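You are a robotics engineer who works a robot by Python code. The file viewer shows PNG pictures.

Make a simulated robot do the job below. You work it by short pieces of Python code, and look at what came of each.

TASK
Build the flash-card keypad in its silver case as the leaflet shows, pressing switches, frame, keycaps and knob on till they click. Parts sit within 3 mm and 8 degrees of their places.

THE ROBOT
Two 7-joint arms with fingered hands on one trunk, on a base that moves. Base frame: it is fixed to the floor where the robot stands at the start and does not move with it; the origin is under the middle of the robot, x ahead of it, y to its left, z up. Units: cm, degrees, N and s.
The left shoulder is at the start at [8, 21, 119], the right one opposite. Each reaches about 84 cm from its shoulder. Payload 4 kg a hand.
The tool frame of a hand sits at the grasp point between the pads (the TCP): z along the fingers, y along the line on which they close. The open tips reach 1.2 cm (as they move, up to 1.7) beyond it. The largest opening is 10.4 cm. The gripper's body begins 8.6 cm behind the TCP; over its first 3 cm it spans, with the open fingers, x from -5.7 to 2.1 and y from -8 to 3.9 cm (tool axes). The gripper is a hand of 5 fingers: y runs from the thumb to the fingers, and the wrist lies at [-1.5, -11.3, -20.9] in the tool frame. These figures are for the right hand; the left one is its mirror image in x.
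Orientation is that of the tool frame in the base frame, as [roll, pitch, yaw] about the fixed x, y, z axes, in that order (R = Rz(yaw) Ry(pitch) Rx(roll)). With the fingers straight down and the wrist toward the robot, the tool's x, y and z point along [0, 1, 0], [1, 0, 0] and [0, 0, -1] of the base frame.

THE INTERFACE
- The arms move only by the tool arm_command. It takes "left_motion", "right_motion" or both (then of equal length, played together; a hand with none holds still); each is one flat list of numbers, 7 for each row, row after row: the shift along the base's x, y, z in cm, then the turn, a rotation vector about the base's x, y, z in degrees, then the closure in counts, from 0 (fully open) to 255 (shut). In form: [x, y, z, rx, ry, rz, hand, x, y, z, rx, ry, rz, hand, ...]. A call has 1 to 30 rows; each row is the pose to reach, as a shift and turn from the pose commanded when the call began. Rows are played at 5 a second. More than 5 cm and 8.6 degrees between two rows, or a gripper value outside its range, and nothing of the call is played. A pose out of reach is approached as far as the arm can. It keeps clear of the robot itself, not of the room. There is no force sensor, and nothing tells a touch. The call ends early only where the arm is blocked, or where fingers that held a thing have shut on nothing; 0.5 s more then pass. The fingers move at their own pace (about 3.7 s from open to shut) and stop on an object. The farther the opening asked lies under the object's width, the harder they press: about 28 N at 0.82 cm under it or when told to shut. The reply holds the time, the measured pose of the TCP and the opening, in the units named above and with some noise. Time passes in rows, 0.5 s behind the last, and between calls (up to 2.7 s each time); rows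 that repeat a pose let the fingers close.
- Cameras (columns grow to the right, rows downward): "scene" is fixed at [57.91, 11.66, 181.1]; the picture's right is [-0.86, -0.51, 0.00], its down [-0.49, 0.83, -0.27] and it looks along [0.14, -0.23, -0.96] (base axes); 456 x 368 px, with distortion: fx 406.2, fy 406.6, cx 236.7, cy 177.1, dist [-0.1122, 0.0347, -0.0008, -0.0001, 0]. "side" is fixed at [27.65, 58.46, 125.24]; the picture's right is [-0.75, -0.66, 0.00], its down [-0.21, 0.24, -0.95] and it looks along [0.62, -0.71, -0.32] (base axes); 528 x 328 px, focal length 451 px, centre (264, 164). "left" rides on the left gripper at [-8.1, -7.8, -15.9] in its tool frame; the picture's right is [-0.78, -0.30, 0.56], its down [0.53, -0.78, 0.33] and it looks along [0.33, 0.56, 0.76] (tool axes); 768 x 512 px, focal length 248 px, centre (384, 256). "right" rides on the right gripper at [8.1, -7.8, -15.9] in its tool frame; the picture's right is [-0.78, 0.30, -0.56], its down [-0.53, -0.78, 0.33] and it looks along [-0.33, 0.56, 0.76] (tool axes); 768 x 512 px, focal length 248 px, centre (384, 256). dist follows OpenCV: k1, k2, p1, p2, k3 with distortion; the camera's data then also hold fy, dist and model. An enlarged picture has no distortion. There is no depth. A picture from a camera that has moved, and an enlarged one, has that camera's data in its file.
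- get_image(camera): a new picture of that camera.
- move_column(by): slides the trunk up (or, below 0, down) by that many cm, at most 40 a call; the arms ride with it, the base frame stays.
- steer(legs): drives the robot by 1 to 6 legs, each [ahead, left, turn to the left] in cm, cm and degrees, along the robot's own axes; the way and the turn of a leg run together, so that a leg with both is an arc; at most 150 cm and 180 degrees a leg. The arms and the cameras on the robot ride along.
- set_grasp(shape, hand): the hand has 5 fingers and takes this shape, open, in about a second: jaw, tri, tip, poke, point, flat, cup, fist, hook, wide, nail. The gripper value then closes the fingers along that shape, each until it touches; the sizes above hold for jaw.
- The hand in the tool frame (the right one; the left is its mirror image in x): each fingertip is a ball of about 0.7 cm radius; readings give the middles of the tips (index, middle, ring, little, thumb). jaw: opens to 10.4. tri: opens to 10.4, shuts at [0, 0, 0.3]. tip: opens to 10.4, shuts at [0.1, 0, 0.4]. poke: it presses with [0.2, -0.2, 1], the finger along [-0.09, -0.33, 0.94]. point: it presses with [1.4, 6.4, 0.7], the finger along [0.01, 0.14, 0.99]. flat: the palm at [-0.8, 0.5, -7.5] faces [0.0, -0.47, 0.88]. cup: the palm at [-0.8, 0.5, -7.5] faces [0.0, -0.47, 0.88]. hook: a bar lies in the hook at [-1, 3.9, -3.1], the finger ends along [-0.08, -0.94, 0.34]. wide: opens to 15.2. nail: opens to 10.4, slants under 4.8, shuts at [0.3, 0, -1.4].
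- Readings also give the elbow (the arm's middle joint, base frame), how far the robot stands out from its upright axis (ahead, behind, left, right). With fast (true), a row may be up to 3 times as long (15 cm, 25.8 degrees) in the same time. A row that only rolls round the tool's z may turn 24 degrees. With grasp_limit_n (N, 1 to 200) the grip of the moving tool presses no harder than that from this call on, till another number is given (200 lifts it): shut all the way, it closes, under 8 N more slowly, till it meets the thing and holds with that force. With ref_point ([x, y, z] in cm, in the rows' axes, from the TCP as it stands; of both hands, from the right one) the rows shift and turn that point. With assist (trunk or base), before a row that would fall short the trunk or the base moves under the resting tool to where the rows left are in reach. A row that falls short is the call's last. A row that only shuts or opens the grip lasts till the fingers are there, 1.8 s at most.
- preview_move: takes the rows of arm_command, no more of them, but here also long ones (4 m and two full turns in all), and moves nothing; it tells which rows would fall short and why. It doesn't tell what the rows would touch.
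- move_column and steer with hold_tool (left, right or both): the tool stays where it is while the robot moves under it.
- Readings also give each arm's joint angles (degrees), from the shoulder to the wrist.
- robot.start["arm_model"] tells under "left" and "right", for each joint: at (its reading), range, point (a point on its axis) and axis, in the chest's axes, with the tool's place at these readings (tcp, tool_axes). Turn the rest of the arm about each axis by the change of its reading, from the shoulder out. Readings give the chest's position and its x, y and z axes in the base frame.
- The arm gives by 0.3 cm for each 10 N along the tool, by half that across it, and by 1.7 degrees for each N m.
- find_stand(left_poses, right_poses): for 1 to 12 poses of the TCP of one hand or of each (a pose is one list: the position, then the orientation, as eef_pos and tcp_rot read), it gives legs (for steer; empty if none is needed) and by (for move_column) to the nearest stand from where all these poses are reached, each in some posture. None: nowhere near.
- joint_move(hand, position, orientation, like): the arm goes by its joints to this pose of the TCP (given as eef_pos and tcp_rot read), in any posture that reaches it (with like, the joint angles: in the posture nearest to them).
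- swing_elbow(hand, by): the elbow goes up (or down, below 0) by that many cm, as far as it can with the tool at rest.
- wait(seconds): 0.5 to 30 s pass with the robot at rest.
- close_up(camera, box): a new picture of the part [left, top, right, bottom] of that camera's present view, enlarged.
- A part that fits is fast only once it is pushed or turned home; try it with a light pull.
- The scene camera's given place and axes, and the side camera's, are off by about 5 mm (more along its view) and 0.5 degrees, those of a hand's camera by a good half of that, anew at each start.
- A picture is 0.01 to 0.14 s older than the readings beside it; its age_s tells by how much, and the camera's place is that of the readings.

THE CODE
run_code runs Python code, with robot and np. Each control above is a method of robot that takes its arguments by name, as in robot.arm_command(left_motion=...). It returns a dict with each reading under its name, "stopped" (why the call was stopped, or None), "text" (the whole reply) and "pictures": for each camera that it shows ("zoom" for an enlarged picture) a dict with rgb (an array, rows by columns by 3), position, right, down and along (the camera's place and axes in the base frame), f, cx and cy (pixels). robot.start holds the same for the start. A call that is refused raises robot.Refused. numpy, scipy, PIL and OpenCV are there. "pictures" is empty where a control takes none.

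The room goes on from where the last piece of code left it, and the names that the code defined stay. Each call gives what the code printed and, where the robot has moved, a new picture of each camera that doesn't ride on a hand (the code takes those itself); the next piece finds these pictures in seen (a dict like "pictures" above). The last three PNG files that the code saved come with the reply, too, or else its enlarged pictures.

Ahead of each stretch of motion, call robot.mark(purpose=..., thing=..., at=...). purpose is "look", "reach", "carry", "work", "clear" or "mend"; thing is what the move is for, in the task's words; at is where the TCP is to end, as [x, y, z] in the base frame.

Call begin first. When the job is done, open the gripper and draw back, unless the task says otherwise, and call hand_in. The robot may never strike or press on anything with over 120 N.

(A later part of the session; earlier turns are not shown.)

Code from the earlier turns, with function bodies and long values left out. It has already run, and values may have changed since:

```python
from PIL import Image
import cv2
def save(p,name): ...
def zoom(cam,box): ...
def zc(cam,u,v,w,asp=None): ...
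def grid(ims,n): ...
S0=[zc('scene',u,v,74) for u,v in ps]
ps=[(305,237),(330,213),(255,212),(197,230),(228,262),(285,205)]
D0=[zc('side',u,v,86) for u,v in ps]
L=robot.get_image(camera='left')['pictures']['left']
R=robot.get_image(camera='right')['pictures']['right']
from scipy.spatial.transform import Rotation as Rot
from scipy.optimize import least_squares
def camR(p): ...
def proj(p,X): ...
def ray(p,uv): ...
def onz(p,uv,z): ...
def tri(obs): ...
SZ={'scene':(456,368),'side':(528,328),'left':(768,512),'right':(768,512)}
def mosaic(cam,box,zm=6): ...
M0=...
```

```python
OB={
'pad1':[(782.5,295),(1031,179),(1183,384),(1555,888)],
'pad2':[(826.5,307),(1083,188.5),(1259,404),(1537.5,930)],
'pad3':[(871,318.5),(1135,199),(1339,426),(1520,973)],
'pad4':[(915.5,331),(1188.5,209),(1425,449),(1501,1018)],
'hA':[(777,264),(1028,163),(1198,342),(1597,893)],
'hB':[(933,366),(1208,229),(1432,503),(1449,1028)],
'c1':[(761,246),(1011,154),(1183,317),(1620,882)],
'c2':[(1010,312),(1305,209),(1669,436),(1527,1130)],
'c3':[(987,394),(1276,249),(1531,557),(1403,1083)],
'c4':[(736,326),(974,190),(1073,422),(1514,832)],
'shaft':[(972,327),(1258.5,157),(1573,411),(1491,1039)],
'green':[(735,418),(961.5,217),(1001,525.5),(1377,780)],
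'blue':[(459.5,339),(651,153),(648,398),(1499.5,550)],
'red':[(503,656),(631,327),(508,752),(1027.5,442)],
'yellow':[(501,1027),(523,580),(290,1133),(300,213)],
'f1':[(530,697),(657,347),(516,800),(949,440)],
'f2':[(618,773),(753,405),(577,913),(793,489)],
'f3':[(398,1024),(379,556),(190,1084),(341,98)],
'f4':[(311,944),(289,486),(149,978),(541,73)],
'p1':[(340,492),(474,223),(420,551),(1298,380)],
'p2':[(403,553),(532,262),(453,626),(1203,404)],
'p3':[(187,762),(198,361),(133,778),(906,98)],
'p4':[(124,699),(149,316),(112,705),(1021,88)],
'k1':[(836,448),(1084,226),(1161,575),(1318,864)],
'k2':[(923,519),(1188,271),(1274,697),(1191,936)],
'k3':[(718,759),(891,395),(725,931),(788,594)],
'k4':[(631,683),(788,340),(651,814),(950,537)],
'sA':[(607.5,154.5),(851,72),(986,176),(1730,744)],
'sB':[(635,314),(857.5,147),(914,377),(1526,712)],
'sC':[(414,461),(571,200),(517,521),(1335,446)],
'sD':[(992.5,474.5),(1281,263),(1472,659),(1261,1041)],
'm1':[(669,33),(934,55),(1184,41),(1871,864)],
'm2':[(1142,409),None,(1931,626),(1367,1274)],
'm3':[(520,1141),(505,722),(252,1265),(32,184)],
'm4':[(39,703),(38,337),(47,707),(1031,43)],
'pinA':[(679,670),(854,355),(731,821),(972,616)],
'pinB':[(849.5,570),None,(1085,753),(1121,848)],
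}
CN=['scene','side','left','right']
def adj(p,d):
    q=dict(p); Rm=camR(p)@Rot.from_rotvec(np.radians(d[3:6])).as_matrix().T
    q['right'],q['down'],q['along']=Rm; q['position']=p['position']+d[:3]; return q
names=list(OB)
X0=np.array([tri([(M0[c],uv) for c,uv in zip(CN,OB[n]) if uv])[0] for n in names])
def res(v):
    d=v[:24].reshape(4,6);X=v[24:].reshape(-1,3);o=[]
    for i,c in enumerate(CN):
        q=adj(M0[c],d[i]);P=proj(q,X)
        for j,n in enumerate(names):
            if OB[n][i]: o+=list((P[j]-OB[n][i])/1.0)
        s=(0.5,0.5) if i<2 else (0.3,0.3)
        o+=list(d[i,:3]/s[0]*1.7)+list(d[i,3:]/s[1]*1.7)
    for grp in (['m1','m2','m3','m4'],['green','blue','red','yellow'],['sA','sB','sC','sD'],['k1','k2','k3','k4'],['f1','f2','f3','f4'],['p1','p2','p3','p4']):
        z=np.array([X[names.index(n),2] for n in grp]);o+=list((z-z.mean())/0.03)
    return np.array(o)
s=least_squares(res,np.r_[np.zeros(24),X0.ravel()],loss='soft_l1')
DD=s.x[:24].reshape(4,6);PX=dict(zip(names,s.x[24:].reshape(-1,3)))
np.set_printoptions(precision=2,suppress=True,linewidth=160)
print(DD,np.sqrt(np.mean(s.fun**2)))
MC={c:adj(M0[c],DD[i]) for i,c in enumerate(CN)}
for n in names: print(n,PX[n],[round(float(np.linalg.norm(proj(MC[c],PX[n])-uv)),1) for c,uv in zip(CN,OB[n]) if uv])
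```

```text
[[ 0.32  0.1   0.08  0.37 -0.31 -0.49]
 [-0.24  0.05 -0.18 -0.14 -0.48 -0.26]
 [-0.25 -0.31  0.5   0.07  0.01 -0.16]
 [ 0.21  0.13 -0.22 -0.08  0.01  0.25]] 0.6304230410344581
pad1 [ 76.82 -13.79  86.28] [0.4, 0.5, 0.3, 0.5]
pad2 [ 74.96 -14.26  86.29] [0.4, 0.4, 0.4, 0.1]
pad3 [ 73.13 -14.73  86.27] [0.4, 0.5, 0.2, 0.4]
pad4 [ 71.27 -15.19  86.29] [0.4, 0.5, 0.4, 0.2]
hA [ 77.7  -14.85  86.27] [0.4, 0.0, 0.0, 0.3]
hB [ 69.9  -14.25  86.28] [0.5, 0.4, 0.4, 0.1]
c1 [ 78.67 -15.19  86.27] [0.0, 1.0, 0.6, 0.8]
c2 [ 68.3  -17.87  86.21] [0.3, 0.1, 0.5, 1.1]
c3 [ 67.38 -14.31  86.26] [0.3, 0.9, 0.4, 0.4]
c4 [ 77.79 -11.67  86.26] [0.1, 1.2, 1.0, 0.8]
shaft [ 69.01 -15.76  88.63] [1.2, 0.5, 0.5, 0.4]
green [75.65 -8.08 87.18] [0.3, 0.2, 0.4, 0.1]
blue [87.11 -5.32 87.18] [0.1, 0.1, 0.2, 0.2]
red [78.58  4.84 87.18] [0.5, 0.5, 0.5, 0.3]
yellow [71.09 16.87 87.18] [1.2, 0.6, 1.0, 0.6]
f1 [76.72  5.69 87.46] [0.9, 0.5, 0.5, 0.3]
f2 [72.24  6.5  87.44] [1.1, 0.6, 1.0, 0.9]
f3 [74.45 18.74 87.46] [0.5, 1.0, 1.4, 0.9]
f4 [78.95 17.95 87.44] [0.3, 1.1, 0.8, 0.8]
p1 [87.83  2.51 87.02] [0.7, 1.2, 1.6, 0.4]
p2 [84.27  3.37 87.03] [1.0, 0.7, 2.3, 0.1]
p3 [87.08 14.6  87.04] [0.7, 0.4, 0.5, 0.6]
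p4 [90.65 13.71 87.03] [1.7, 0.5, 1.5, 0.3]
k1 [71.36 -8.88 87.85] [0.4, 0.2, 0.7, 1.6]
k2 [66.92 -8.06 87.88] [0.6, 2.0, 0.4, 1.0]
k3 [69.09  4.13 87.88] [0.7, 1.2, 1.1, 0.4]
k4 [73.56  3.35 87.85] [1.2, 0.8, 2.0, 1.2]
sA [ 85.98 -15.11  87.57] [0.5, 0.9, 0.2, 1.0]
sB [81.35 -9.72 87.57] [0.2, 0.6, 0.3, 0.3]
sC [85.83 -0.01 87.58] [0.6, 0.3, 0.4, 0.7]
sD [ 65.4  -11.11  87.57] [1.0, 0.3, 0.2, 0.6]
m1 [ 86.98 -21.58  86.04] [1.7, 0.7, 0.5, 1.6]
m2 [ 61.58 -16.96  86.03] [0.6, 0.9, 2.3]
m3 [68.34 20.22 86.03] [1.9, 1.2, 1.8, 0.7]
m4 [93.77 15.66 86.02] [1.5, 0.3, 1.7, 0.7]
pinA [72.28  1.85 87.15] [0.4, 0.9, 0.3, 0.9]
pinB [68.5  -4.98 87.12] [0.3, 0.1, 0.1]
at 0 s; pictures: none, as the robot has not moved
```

```python
from PIL import ImageDraw
def crop(p,u,v,w,h=None,s=4,marks=(),lines=(),step=10):
    h=h or w; l=int(u-w/2);t=int(v-h/2)
    im=Image.fromarray(p['rgb']).crop((l,t,l+w,t+h)).resize((int(w*s),int(h*s)),Image.BICUBIC)
    a=np.asarray(im).astype(float)/255; im=Image.fromarray((a**0.7*255).astype(np.uint8))
    d=ImageDraw.Draw(im)
    for x in range((l//step+1)*step,l+w,step):
        d.line([((x-l)*s,0),((x-l)*s,5)],fill=(0,255,255))
        if x%(2*step)==0: d.text(((x-l)*s-10,6),str(x),fill=(0,255,255))
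    for y in range((t//step+1)*step,t+h,step):
        d.line([(0,(y-t)*s),(5,(y-t)*s)],fill=(0,255,255))
        if y%(2*step)==0: d.text((7,(y-t)*s-5),str(y),fill=(0,255,255))
    for X in marks:
        x,y=(proj(p,X)-[l,t])*s; d.ellipse([x-2,y-2,x+2,y+2],outline=(255,0,255))
    for Ls in lines:
        q=(proj(p,Ls)-[l,t])*s; d.line([tuple(a) for a in q],fill=(0,255,255))
    return np.asarray(im)
def cropX(p,X,size,px=500,asp=1,**k):
    u,v=proj(p,X);dep=(np.asarray(X)-p['position'])@p['along'];w=int(size*p['f']/dep)
    return crop(p,u,v,w,int(w*asp),s=px/w,step=10 if w<200 else (25 if w<500 else 50),**k)
KC=np.mean([PX[k] for k in('k1','k2','k3','k4')],0)
e=(PX['k4']-PX['k1']+PX['k3']-PX['k2']);print(KC,np.degrees(np.arctan2(e[1],e[0]))-90,np.linalg.norm(e)/2)
e=(PX['m4']-PX['m1']+PX['m3']-PX['m2']);print(np.degrees(np.arctan2(e[1],e[0]))-90,np.linalg.norm(e)/2)
save(grid([cropX(MC[c],[71.5,2.8,87.3],6,px=700) for c in CN],2),'a.png')
save(grid([cropX(MC[c],[69.3,-7.3,87.3],6,px=700) for c in CN],2),'b.png')
save(grid([cropX(MC[c],PX['sD']-[0,0,.7],3,px=480) for c in ['scene','side','right']]+[cropX(MC[c],PX['yellow']-[0,0,.5],3.3,px=480) for c in ['scene','side','left']],3),'c.png')
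```

```text
[70.23 -2.36 87.87] -10.177853255601505 12.402524788035759
-10.321051487691975 37.823116727509216
at 0 s; pictures: a.png, b.png, c.png
```

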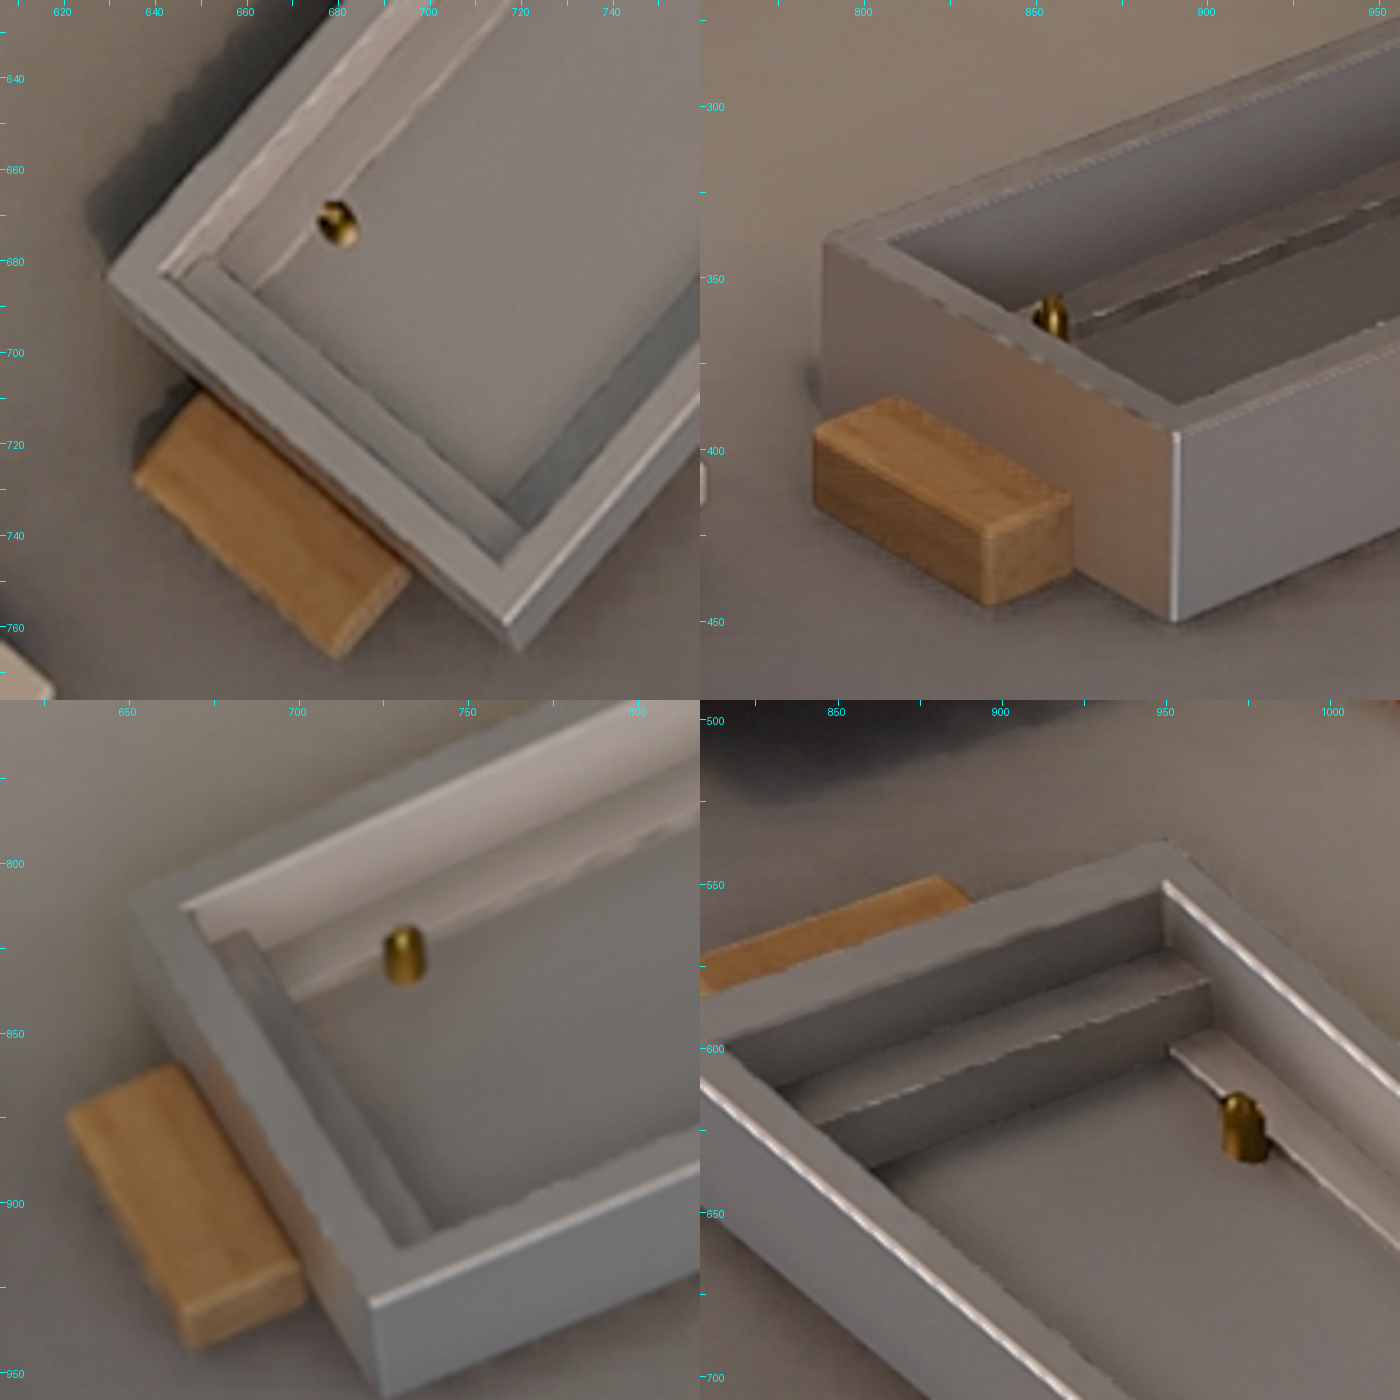

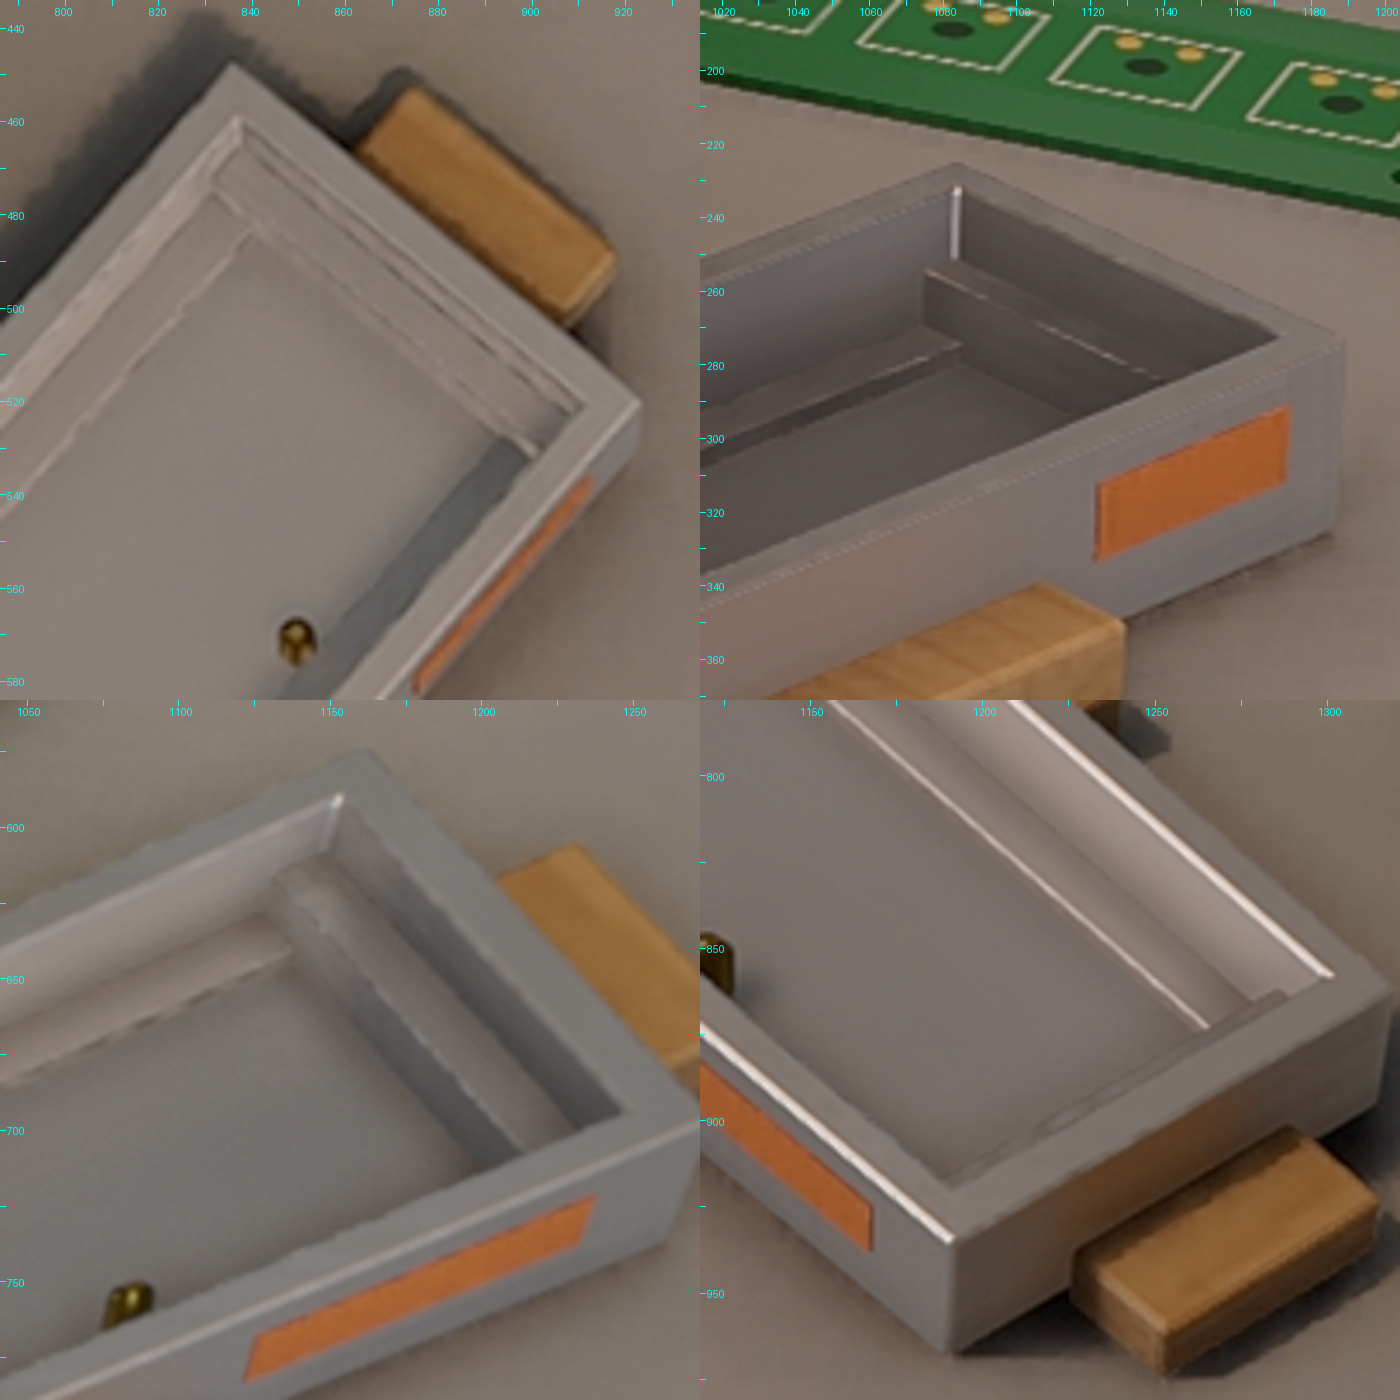

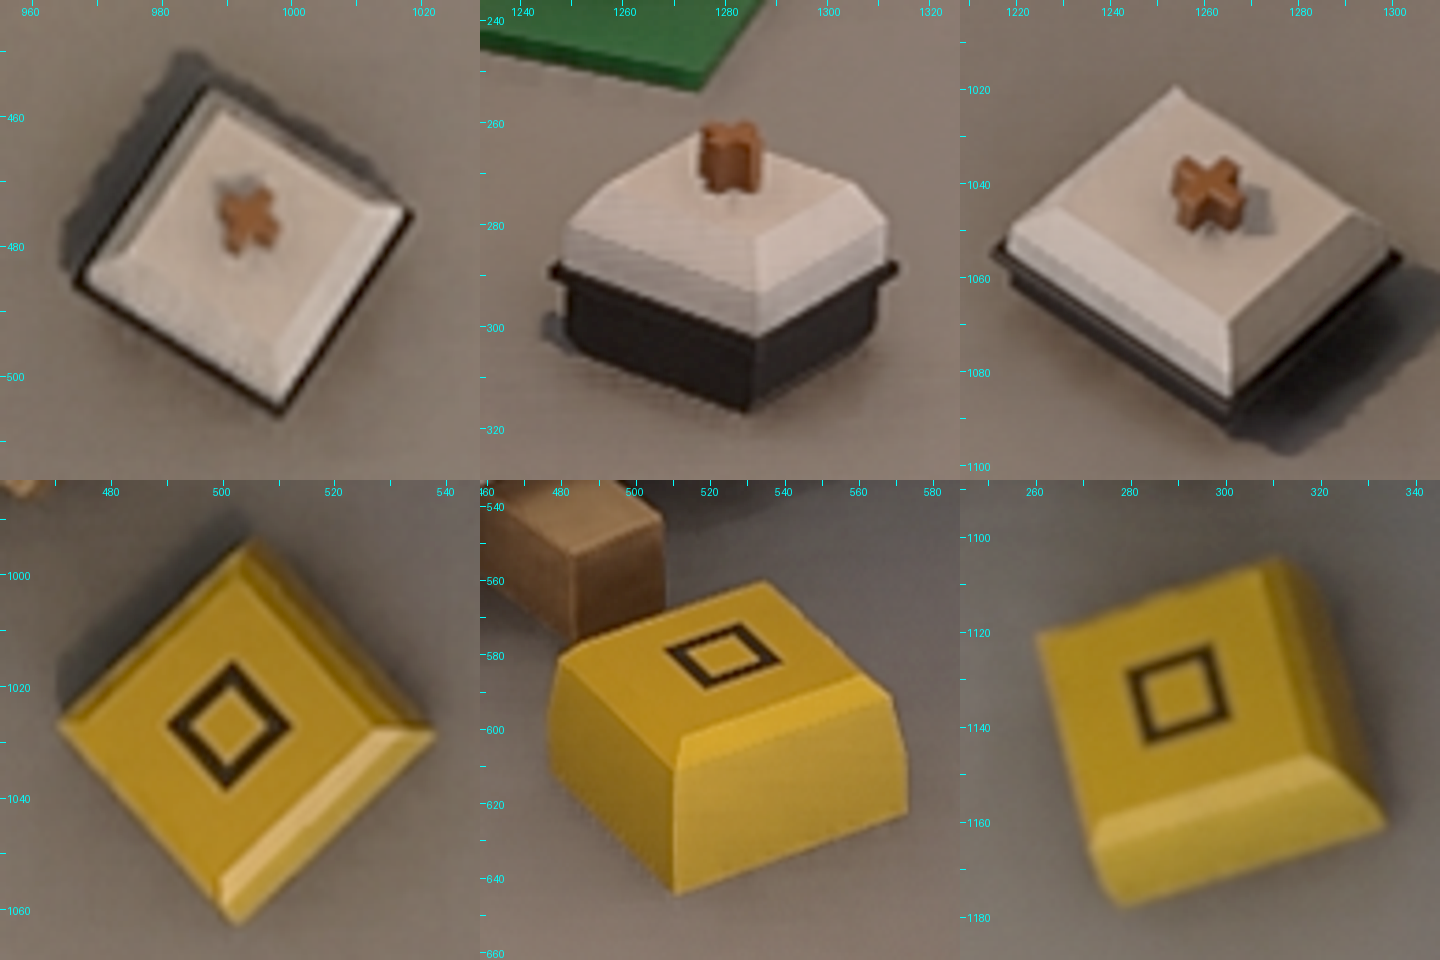

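```python
ZM=86.10
def Rz(a): return Rot.from_euler('z',a,degrees=True).as_matrix()
KA=-10.2;K0=np.array([KC[0],KC[1],ZM])
def toK(X): return (np.asarray(X)-K0)@Rz(KA)
def frK(x): return np.asarray(x,float)@Rz(KA).T+K0
def uncrop(p,X,size,px,xy):
    u,v=proj(p,X);dep=(np.asarray(X)-p['position'])@p['along'];w=int(size*p['f']/dep)
    l=int(u-w/2);t=int(v-w/2);return np.array([l,t])+np.array([xy[0]%px,xy[1]%px])*w/px
def T(X,size,px,**k):
    P,e=tri([(MC[c],uncrop(MC[c],X,size,px,xy)) for c,xy in k.items()]);return P,max(e)
A=[71.5,2.8,87.3];B=[69.3,-7.3,87.3]
for n,(P,e) in dict(
 in4=T(A,6,700,scene=(159,269),side=(886,243),left=(180,907),right=(1165,882)),
 in3=T(A,6,700,scene=(500,563),side=(1177,405),left=(400,1250),right=(725,1046)),
 in1=T(B,6,700,scene=(238,118),side=(958,186),left=(341,793),right=(1333,975)),
 in2=T(B,6,700,scene=(586,406),side=(1281,338),left=(625,1110),right=(945,1185)),
 ledge4=T(A,6,700,scene=(212,256),left=(247,929),right=(1211,980)),
 ledge1=T(B,6,700,side=(924,271),left=(275,875),right=(1283,990)),
 low4=T(A,6,700,scene=(256,293),right=(1170,1047)),
 low1=T(B,6,700,scene=(252,230),side=(961,344),left=(290,950)),
 bot3=T(A,6,700,scene=(519,652),side=(1175,623),left=(385,1397)),
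 bot2=T(B,6,700,side=(1335,530),left=(665,1240),right=(951,1354)),
 pinAtop=T(A,6,700,scene=(335,216),side=(1052,297),left=(405,935),right=(1239,1100)),
 ).items(): print(n,toK(P),round(e,3))
for n in('k1','k2','k3','k4','pinA','pinB'): print(n,toK(PX[n]))
S=PX['sD']-[0,0,.7]
for n,(P,e) in dict(
 flange=T(S,3,480,scene=(279,418),side=(899,265),right=(990,253)),
 flange2=T(S,3,480,scene=(72,285),side=(549,268)),
 top=T(S,3,480,scene=(370,207),right=(1232,318),side=(850,183)),
 top2=T(S,3,480,scene=(273,353),right=(1058,207),side=(757,235)),
 sh=T(S,3,480,scene=(278,402),right=(1007,235),side=(757,292)),
 fl=T(S,3,480,scene=(279,418),right=(990,253),side=(757,338)),
 ).items(): print(n,P-[S[0],S[1],ZM],np.hypot(*(P-S)[:2])*2**.5,round(e,3))
def ortho(p,c,ang,z,wx,wy,s=80):
    # rows: -X (up is +X local), cols: -Y
    ys=wy/2-(np.arange(int(wy*s))+.5)/s; xs=wx/2-(np.arange(int(wx*s))+.5)/s
    G=np.stack([*np.meshgrid(xs,ys,indexing='ij')],-1);G=np.concatenate([G,np.zeros(G.shape[:2]+(1,))],-1)@Rz(ang).T+[c[0],c[1],z]
    uv=(proj(p,G)-0.5).astype(np.float32)
    im=cv2.remap(p['rgb'],uv[...,0],uv[...,1],cv2.INTER_CUBIC)
    im=Image.fromarray(((im/255.)**.7*255).astype(np.uint8));d=ImageDraw.Draw(im)
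    for y in range(-int(wy/2),int(wy/2)+1):
        u=(wy/2-y)*s;d.line([(u,0),(u,8)],fill=(0,255,255));d.text((u+2,6),str(y),fill=(0,255,255))
    for x in range(-int(wx/2),int(wx/2)+1):
        v=(wx/2-x)*s;d.line([(0,v),(8,v)],fill=(0,255,255));d.text((9,v-4),str(x),fill=(0,255,255))
    u,v=wy/2*s,wx/2*s;d.line([(u-5,v),(u+5,v)],fill=(255,0,255));d.line([(u,v-5),(u,v+5)],fill=(255,0,255))
    return np.asarray(im)
def rect(a,b,c,d):
    C=np.mean([PX[k] for k in(a,b,c,d)],0);e=(PX[d]-PX[a]+PX[c]-PX[b])/2;w=(PX[a]-PX[b]+PX[d]-PX[c])/2
    return C,np.degrees(np.arctan2(e[1],e[0]))-90,np.linalg.norm(e),np.linalg.norm(w)
PL=rect('p1','p2','p3','p4');FR=rect('f1','f2','f3','f4');PC=rect('c2','c3','c4','c1')
print(PL,FR,PC,sep='\n')
for n in('pad1','pad2','pad3','pad4','hA','hB','shaft'): print(n,(PX[n]-PC[0])@Rz(PC[1]))
save(grid([ortho(MC['scene'],q[0],q[1],q[0][2],5,14,100) for q in(PC,PL,FR)],1),'a.png')
Z=[zc('side',u,v,w) for u,v,w in[(225,85,88),(320,100,88),(270,65,200)]]+[zc('left',365,245,128),zc('left',410,378,128),zc('right',350,390,128)]
save(grid(Z[:3],2),'b.png');save(grid(Z[3:],2),'c.png')
```

```text
in4 [1.97 5.88 1.79] 0.08
in3 [-1.87  5.87  1.77] 0.034
in1 [ 1.95 -5.88  1.79] 0.028
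in2 [-1.93 -5.82  1.82] 0.047
ledge4 [1.87 5.46 1.15] 0.053
ledge1 [ 1.92 -5.47  1.09] 0.012
low4 [1.43 5.42 0.59] 0.019
low1 [ 1.41 -5.42  0.6 ] 0.027
bot3 [-2.27  6.25  0.07] 0.032
bot2 [-2.25 -6.22 -0.  ] 0.031
pinAtop [1.26 4.51 1.05] 0.016
k1 [ 2.26 -6.21  1.75]
k2 [-2.25 -6.19  1.78]
k3 [-2.27  6.19  1.78]
k4 [2.27 6.21 1.75]
pinA [1.27 4.5  1.05]
pinB [-1.24 -2.88  1.02]
flange [-1.1   0.69  1.23] 1.8332194498393264 0.433
flange2 [0.79 0.72 0.6 ] 1.511595486623267 0.001
top [-0.58 -0.5   1.17] 1.0858571901790435 0.037
top2 [-0.54  0.59  1.2 ] 1.132736584932625 0.023
sh [-0.7   0.77  0.91] 1.47214253630147 0.033
fl [-0.74  0.82  0.64] 1.5606733421468866 0.015
(array([87.46,  8.55, 87.03]), np.float64(-14.090850762298274), np.float64(11.559038410168755), np.float64(3.6689097956283327))
(array([75.59, 12.22, 87.45]), np.float64(-10.259865468857171), np.float64(12.443303460495036), np.float64(4.559092500466469))
(array([ 73.04, -14.76,  86.25]), np.float64(-75.65722873007634), np.float64(10.722213818483027), np.float64(3.6549329942986915))
pad1 [-0.    3.9   0.03]
pad2 [-0.01  1.99  0.04]
pad3 [-0.01  0.1   0.02]
pad4 [-0.02 -1.82  0.04]
hA [1.25 4.5  0.02]
hB [-1.27 -2.91  0.03]
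shaft [-0.03 -4.14  2.38]
at 0 s; pictures: a.png, b.png, c.png
```

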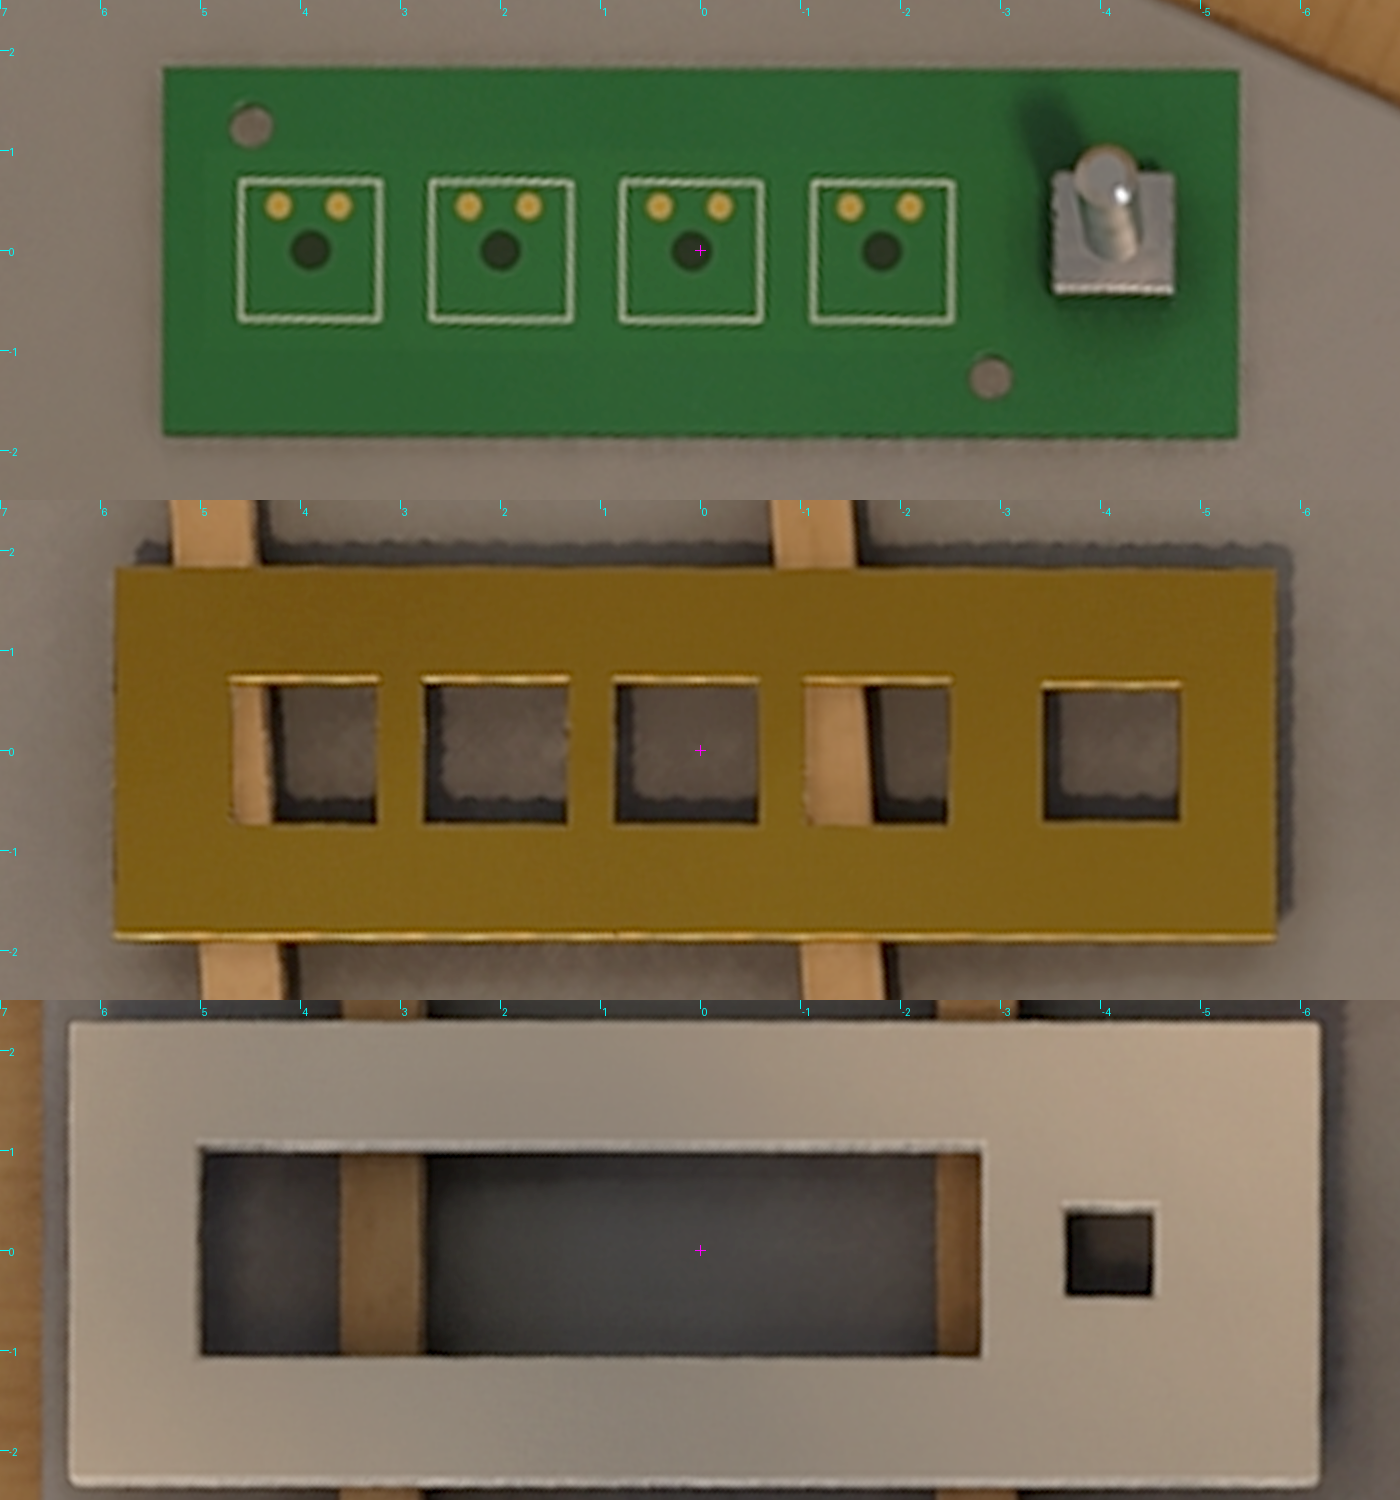

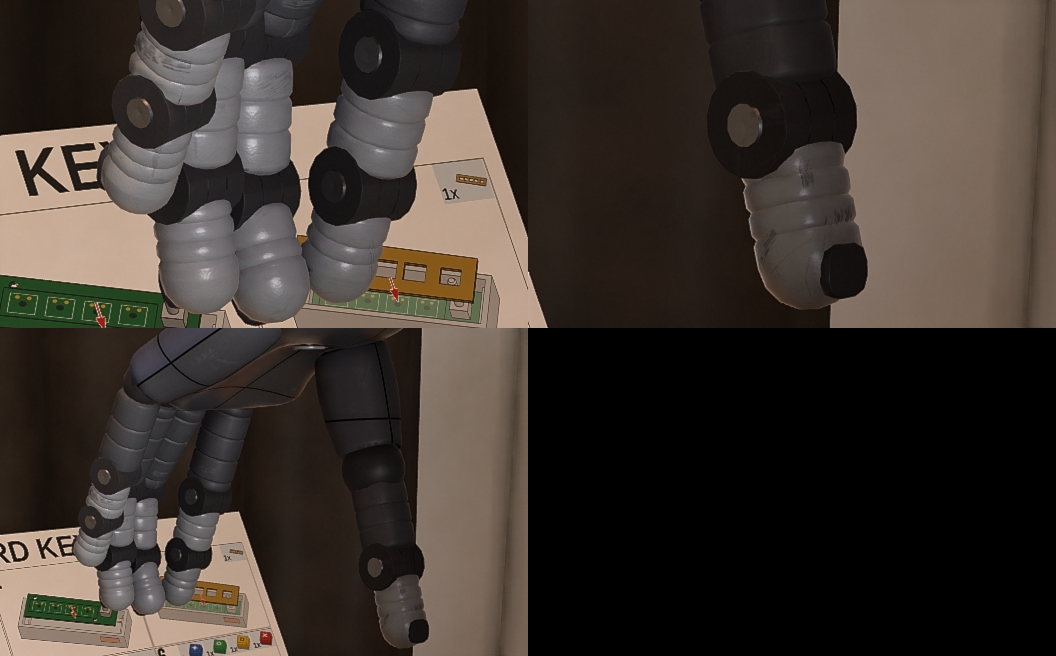

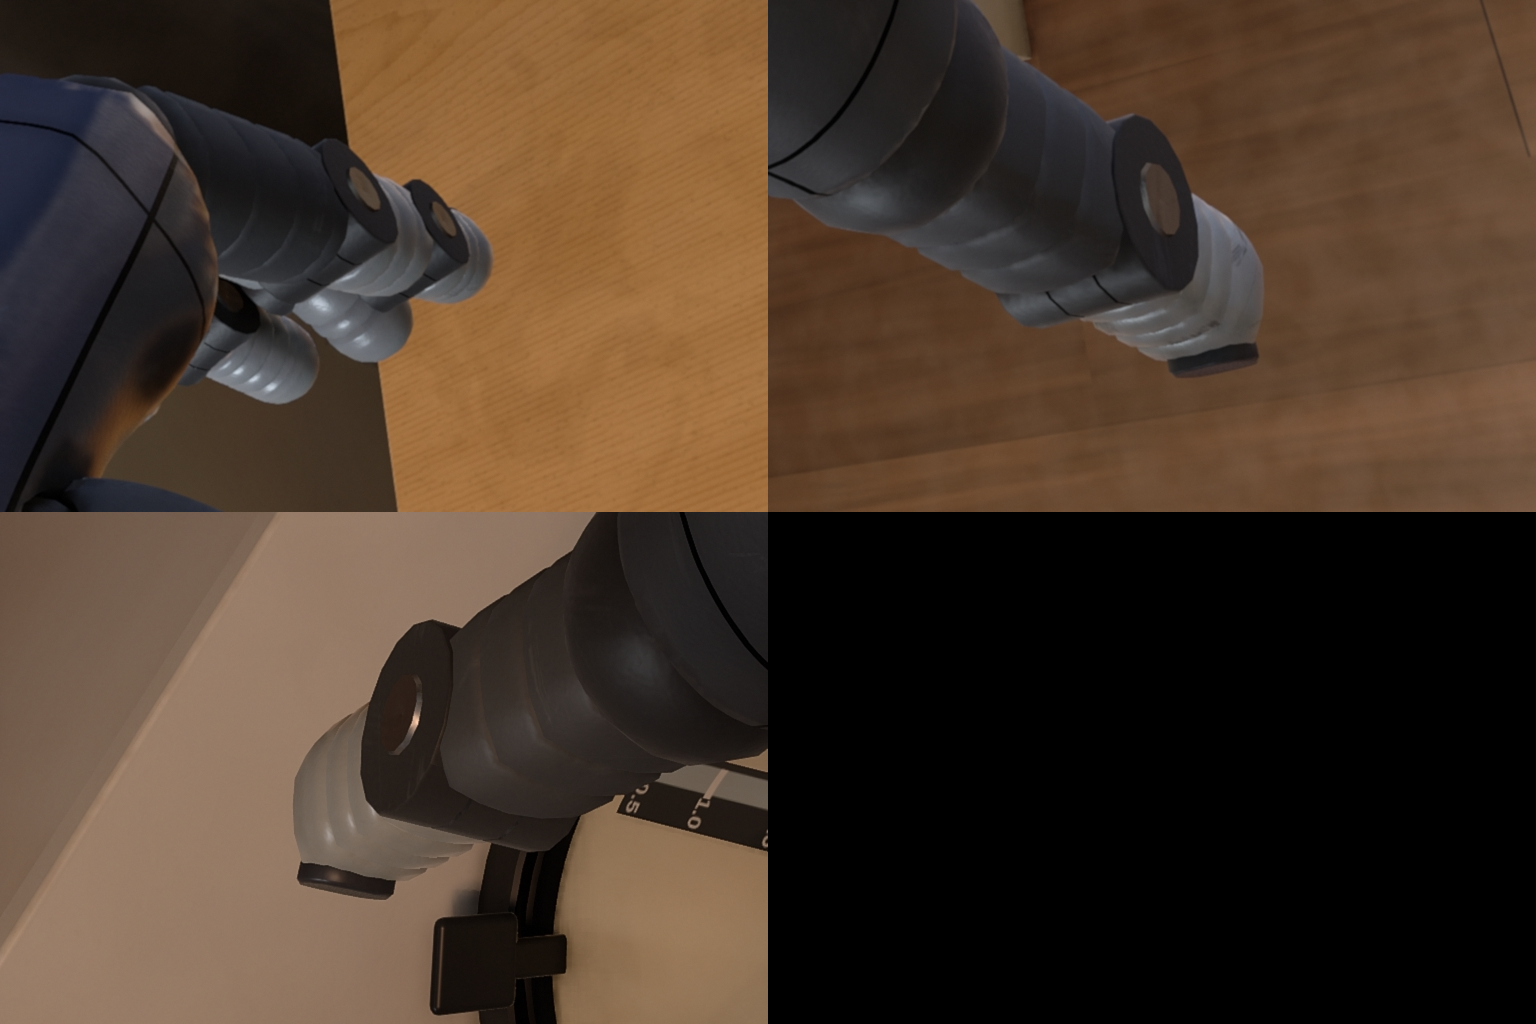

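```python
sc=robot.start['pictures']['scene']
def und(uv):
    K=np.array([[406.2,0,236.7],[0,406.6,177.1],[0,0,1]]);D=np.array([-0.1122,0.0347,-0.0008,-0.0001,0])
    n=cv2.undistortPoints(np.array([[uv]],float),K,D)[0,0];p=MC['scene'];return [n[0]*p['f']+p['cx'],n[1]*p['f']+p['cy']]
for n,uv,z in[('cab floor',(292,170),0),('cab floor2',(456,290),0),('cab top',(345,115),88),('cab top2',(456,185),88),('base',(317,322),25),('base2',(340,278),25),('base3',(392,266),25),('tab',(349,111),85),('tab2',(138,368),85),('tab3',(205,7),85)]:
    print(n,onz(MC['scene'],und(uv),z))
print('feet',onz(L,(683,268),2),onz(L,(503,318),2),'basefront',onz(L,(630,432),25),onz(L,(622,505),25))
print('leaflet',tri([(MC['scene'],und((148,0))),(R,(436,76))]),tri([(MC['scene'],und((0,148))),(L,(358,42))]),onz(MC['scene'],und((95,217)),85.5),onz(MC['scene'],und((210,98)),85.5))
print('kettle',tri([(MC['scene'],und((438,20))),(R,(478,440))]))
kn=tri([(MC['scene'],(526,473)),(MC['side'],(701,216)),(MC['left'],(650,551)),(MC['right'],(1307,543))]);print('knob',kn);PX['knob']=kn[0]
ims=[ortho(MC[c],PX[n],0,ZM+(0.6 if n[0]=='s' else 1.06),3,3,60) for c in('scene','left','right') for n in('sA','sB','sC','sD','red','yellow','green','blue')]
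save(grid(ims,8),'a.png')
```

```text
cab floor [ 63.83 -46.34   0.  ]
cab floor2 [-26.13 -34.22   0.  ]
cab top [ 56.28 -37.47  88.  ]
cab top2 [ 24.48 -34.9   88.  ]
base [27.32  8.44 25.  ]
base2 [ 27.19 -10.02  25.  ]
base3 [ 11.59 -23.88  25.  ]
tab [ 55.8 -40.6  85. ]
tab2 [69.04 38.72 85.  ]
tab3 [104.98 -49.42  85.  ]
feet [ 63.01 -36.28   2.  ] [74.26 26.61  2.  ] basefront [28.59 11.55 25.  ] [15.13 23.77 25.  ]
leaflet (array([103.46, -28.49, 111.7 ]), [0.24775768441490512, 0.2477576844149]) (array([109.64,  13.01, 111.97]), [0.03262065968681029, 0.03262065968680483]) [96.73 15.23 85.5 ] [ 88.71 -25.49  85.5 ]
kettle (array([ 46.87, -68.97,  96.7 ]), [0.27899813352401204, 0.27899813352401853])
knob (array([81.63, -1.83, 87.61]), [0.01249736085913438, 0.02359631880771594, 0.020301863290882953, 0.02518135286331378])
at 0 s; pictures: a.png
```

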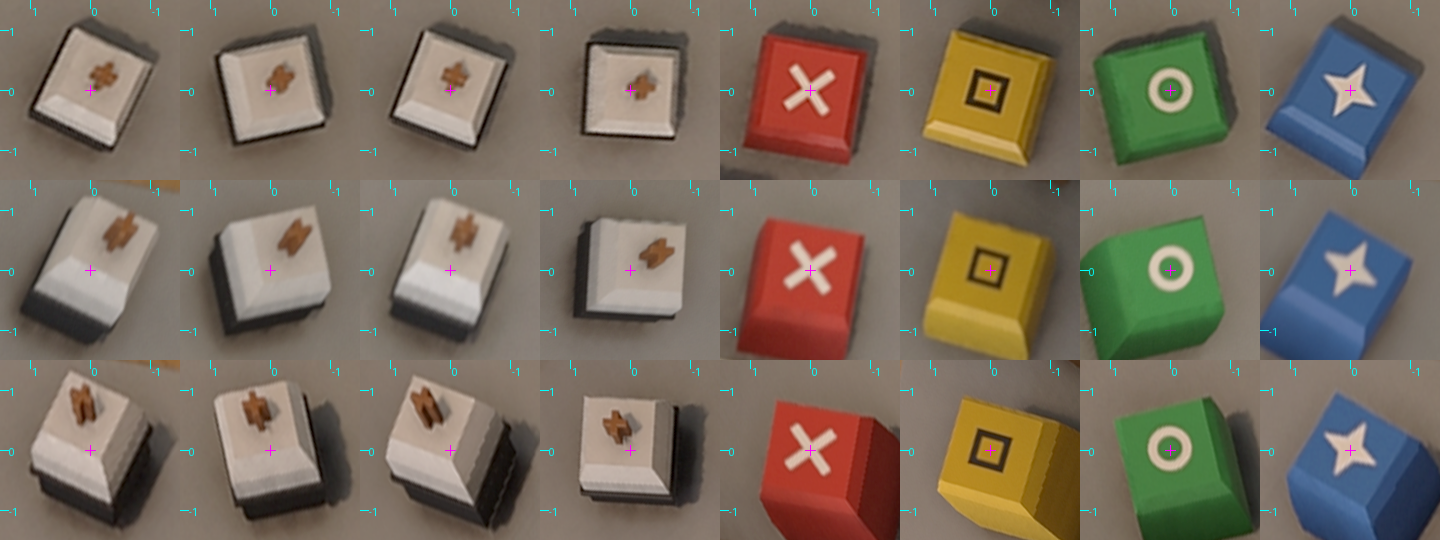

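```python
YAW=dict(sA=-22.9,sB=11.8,sC=-20.3,sD=-1.3,red=-8.6,yellow=-16.2,green=14.5,blue=-29)
def Rt(psi): return Rot.from_euler('xyz',[180,0,90+psi],degrees=True).as_matrix()
poses=[[69,-15.8,88.5,180,0,104],[69.5,-6.4,89,180,0,170],[69.5,-6.4,94,180,0,170],[87.5,8.5,87,180,0,76],[71,17,87,180,0,74],[65.4,-11,87,180,0,89],[87,-5,87,180,0,61],[86,-15,87,180,0,67],[70,-2,94,180,0,80]]
print(robot.find_stand(right_poses=poses)['text'])
AM=robot.start['arm_model']
def fk(h,q):
    m=AM[h];Rm=np.eye(3);t=np.zeros(3);pts=[]
    for i in range(7):
        p=np.array(m['point'][i]);a=np.array(m['axis'][i]);pts.append(Rm@p+t)
        r=Rot.from_rotvec(a/np.linalg.norm(a)*np.radians(q[i]-m['at'][i])).as_matrix()
        t=Rm@(p-r@p)+t;Rm=Rm@r
    return Rm@np.array(m['tcp'])+t,Rm@np.array(m['tool_axes']).T,np.array(pts)
def ik(h,P,Rm,chest,q0=None):
    q0=np.array(AM[h]['at']) if q0 is None else q0; lo,hi=np.array(AM[h]['range']).T
    def f(q):
        p,r,_=fk(h,q);return np.r_[p+chest-P,Rot.from_matrix(r@Rm.T).as_rotvec()*30,(q-q0)*0.003]
    s=least_squares(f,np.clip(q0,lo+1,hi-1),bounds=(lo,hi));return s.x,np.abs(s.fun[:6]).max(),fk(h,s.x)[2][3]+chest
for ch in([20,4,119],):
    for p in poses:
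        q,e,el=ik('right',np.array(p[:3]),Rt(p[5]-90),np.array(ch));print(p[:3],p[5],q.round(0),round(e,2),el.round(0))
rs=[robot.get_image(camera='right') for i in range(6)]
print(rs[0].keys())
for r in rs: p=r['pictures']['right'];print(p['position'],p['along']*100,p['right']*100)
```

```text
legs: [[30.0, 7.5, 0.0]]
by: 0.0
[69, -15.8, 88.5] 104 [ 54.  32. -62. 107.  28. -83.   7.] 0.0 [ 35. -30.  93.]
[69.5, -6.4, 89] 170 [ 32.  45. -49.  83.  66. -91. -52.] 0.0 [ 44. -29.  97.]
[69.5, -6.4, 94] 170 [ 30.  50. -45.  85.  69. -96. -47.] 0.0 [ 46. -29.  99.]
[87.5, 8.5, 87] 76 [-15.  69. -56.  33.  19. -69.  62.] 0.0 [ 55. -11. 107.]
[71, 17, 87] 74 [-20.  59. -61.  63.  12. -95.  84.] 0.0 [ 52. -10. 103.]
[65.4, -11, 87] 89 [ 54.  32. -81. 115.  11. -87.  38.] 0.0 [ 35. -31.  93.]
[87, -5, 87] 61 [  3.  62. -57.  51.  14. -80.  68.] 0.0 [ 54. -20. 104.]
[86, -15, 87] 67 [ 20.  56. -55.  64.  15. -77.  52.] 0.0 [ 50. -27. 101.]
[70, -2, 94] 80 [  17.   51.  -63.  102.   15. -104.   61.] 0.0 [ 49. -25. 100.]
dict_keys(['stopped', 'text', 'taken', 'pictures'])
[ 42.58 -23.17 132.6 ] [ 55.58 -33.3  -76.16] [ 29.67 -77.64  55.61]
[ 42.58 -23.17 132.6 ] [ 55.58 -33.3  -76.16] [ 29.67 -77.64  55.61]
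[ 42.58 -23.17 132.6 ] [ 55.58 -33.3  -76.16] [ 29.67 -77.64  55.61]
[ 42.58 -23.17 132.6 ] [ 55.58 -33.3  -76.16] [ 29.67 -77.64  55.61]
[ 42.58 -23.17 132.6 ] [ 55.58 -33.3  -76.16] [ 29.67 -77.64  55.61]
[ 42.58 -23.17 132.6 ] [ 55.58 -33.3  -76.16] [ 29.67 -77.64  55.61]
at 0 s; pictures: scene, side
```

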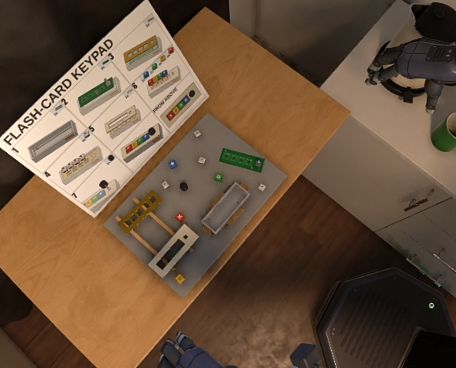

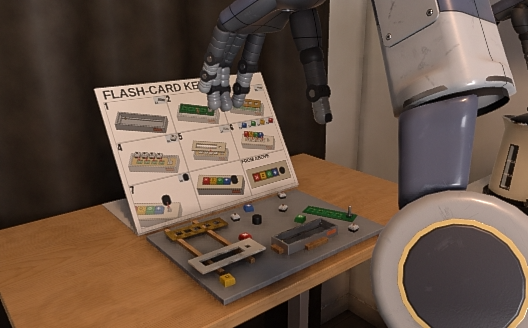

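```python
LOG=[]
def show(r,h='right'):
    global last; last=r; LOG.append({k:v for k,v in r.items() if k not in('pictures','text')})
    print('t',r['t'],'stopped',r['stopped'],'pos',r[h+'_eef_pos'],'rot',r[h+'_tcp_rot'],'gap',r[h+'_finger_gap'],'\n tips',r[h+'_fingertips'])
robot.mark(purpose='reach',thing='circuit board',at=[75.4,-25.2,121.6])
r=robot.steer(legs=[[25,6,0]]);show(r)
r=robot.move_column(by=5);show(r)
r=robot.set_grasp(shape='tip',hand='right');show(r);print(r['text'])
```

```text
t 2.6 stopped None pos [75.71, -25.33, 116.68] rot [-179.9, 0.1, 90.0] gap 10.37 
 tips [[0.61, 5.77, 0.26], [-1.06, 5.97, 0.4], [-2.8, 5.95, -0.07], [-4.33, 5.7, -1.92], [0.05, -5.86, 0.28]]
t 3.8 stopped None pos [75.59, -25.29, 121.53] rot [180.0, 0.1, 90.0] gap 10.37 
 tips [[0.61, 5.77, 0.26], [-1.06, 5.97, 0.4], [-2.8, 5.95, -0.07], [-4.33, 5.7, -1.92], [0.05, -5.86, 0.28]]
t 4.7 stopped None pos [75.71, -25.24, 121.63] rot [180.0, 0.1, 90.0] gap 10.31 
 tips [[0.08, 5.79, 0.3], [-0.88, -0.41, -4.58], [-2.52, -0.84, -5.04], [-3.72, -0.93, -5.52], [0.05, -5.86, 0.28]]
t: 4.7
left_eef_pos: [82.14, 29.23, 121.28]
left_tcp_rot: [-179.8, 0.1, 90.0]
left_finger_gap: 10.36
left_shape: jaw
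left_fingertips: [[-0.62, 5.83, 0.35], [1.13, 5.87, 0.41], [2.79, 5.99, -0.01], [4.3, 5.76, -1.9], [-0.1, -5.87, 0.18]]
left_joint angles: [24.3, 77.8, -24.8, 84.8, 34.0, -115.6, 17.1]
left_elbow: [59.42, 39.7, 115.87]
right_eef_pos: [75.71, -25.24, 121.63]
right_tcp_rot: [180.0, 0.1, 90.0]
right_finger_gap: 10.31
right_shape: tip
right_fingertips: [[0.08, 5.79, 0.3], [-0.88, -0.41, -4.58], [-2.52, -0.84, -5.04], [-3.72, -0.93, -5.52], [0.05, -5.86, 0.28]]
right_joint angles: [46.2, 79.2, -30.4, 94.6, 54.3, -115.6, 18.8]
right_elbow: [52.75, -36.92, 116.66]
trunk travel left (down, up): [-61.5, 22.5]
robot x, y, heading: [25.08, 5.92, -0.1]
stands out: [64.5, 27.0, 40.5, 50.1]
chest position: [25.64, 5.94, 123.89]
chest axes: [[1.0, -0.0001, -0.0029], [0.0001, 1.0, 0.0003], [0.0029, -0.0003, 1.0]]
at 5 s; pictures: scene, side
```

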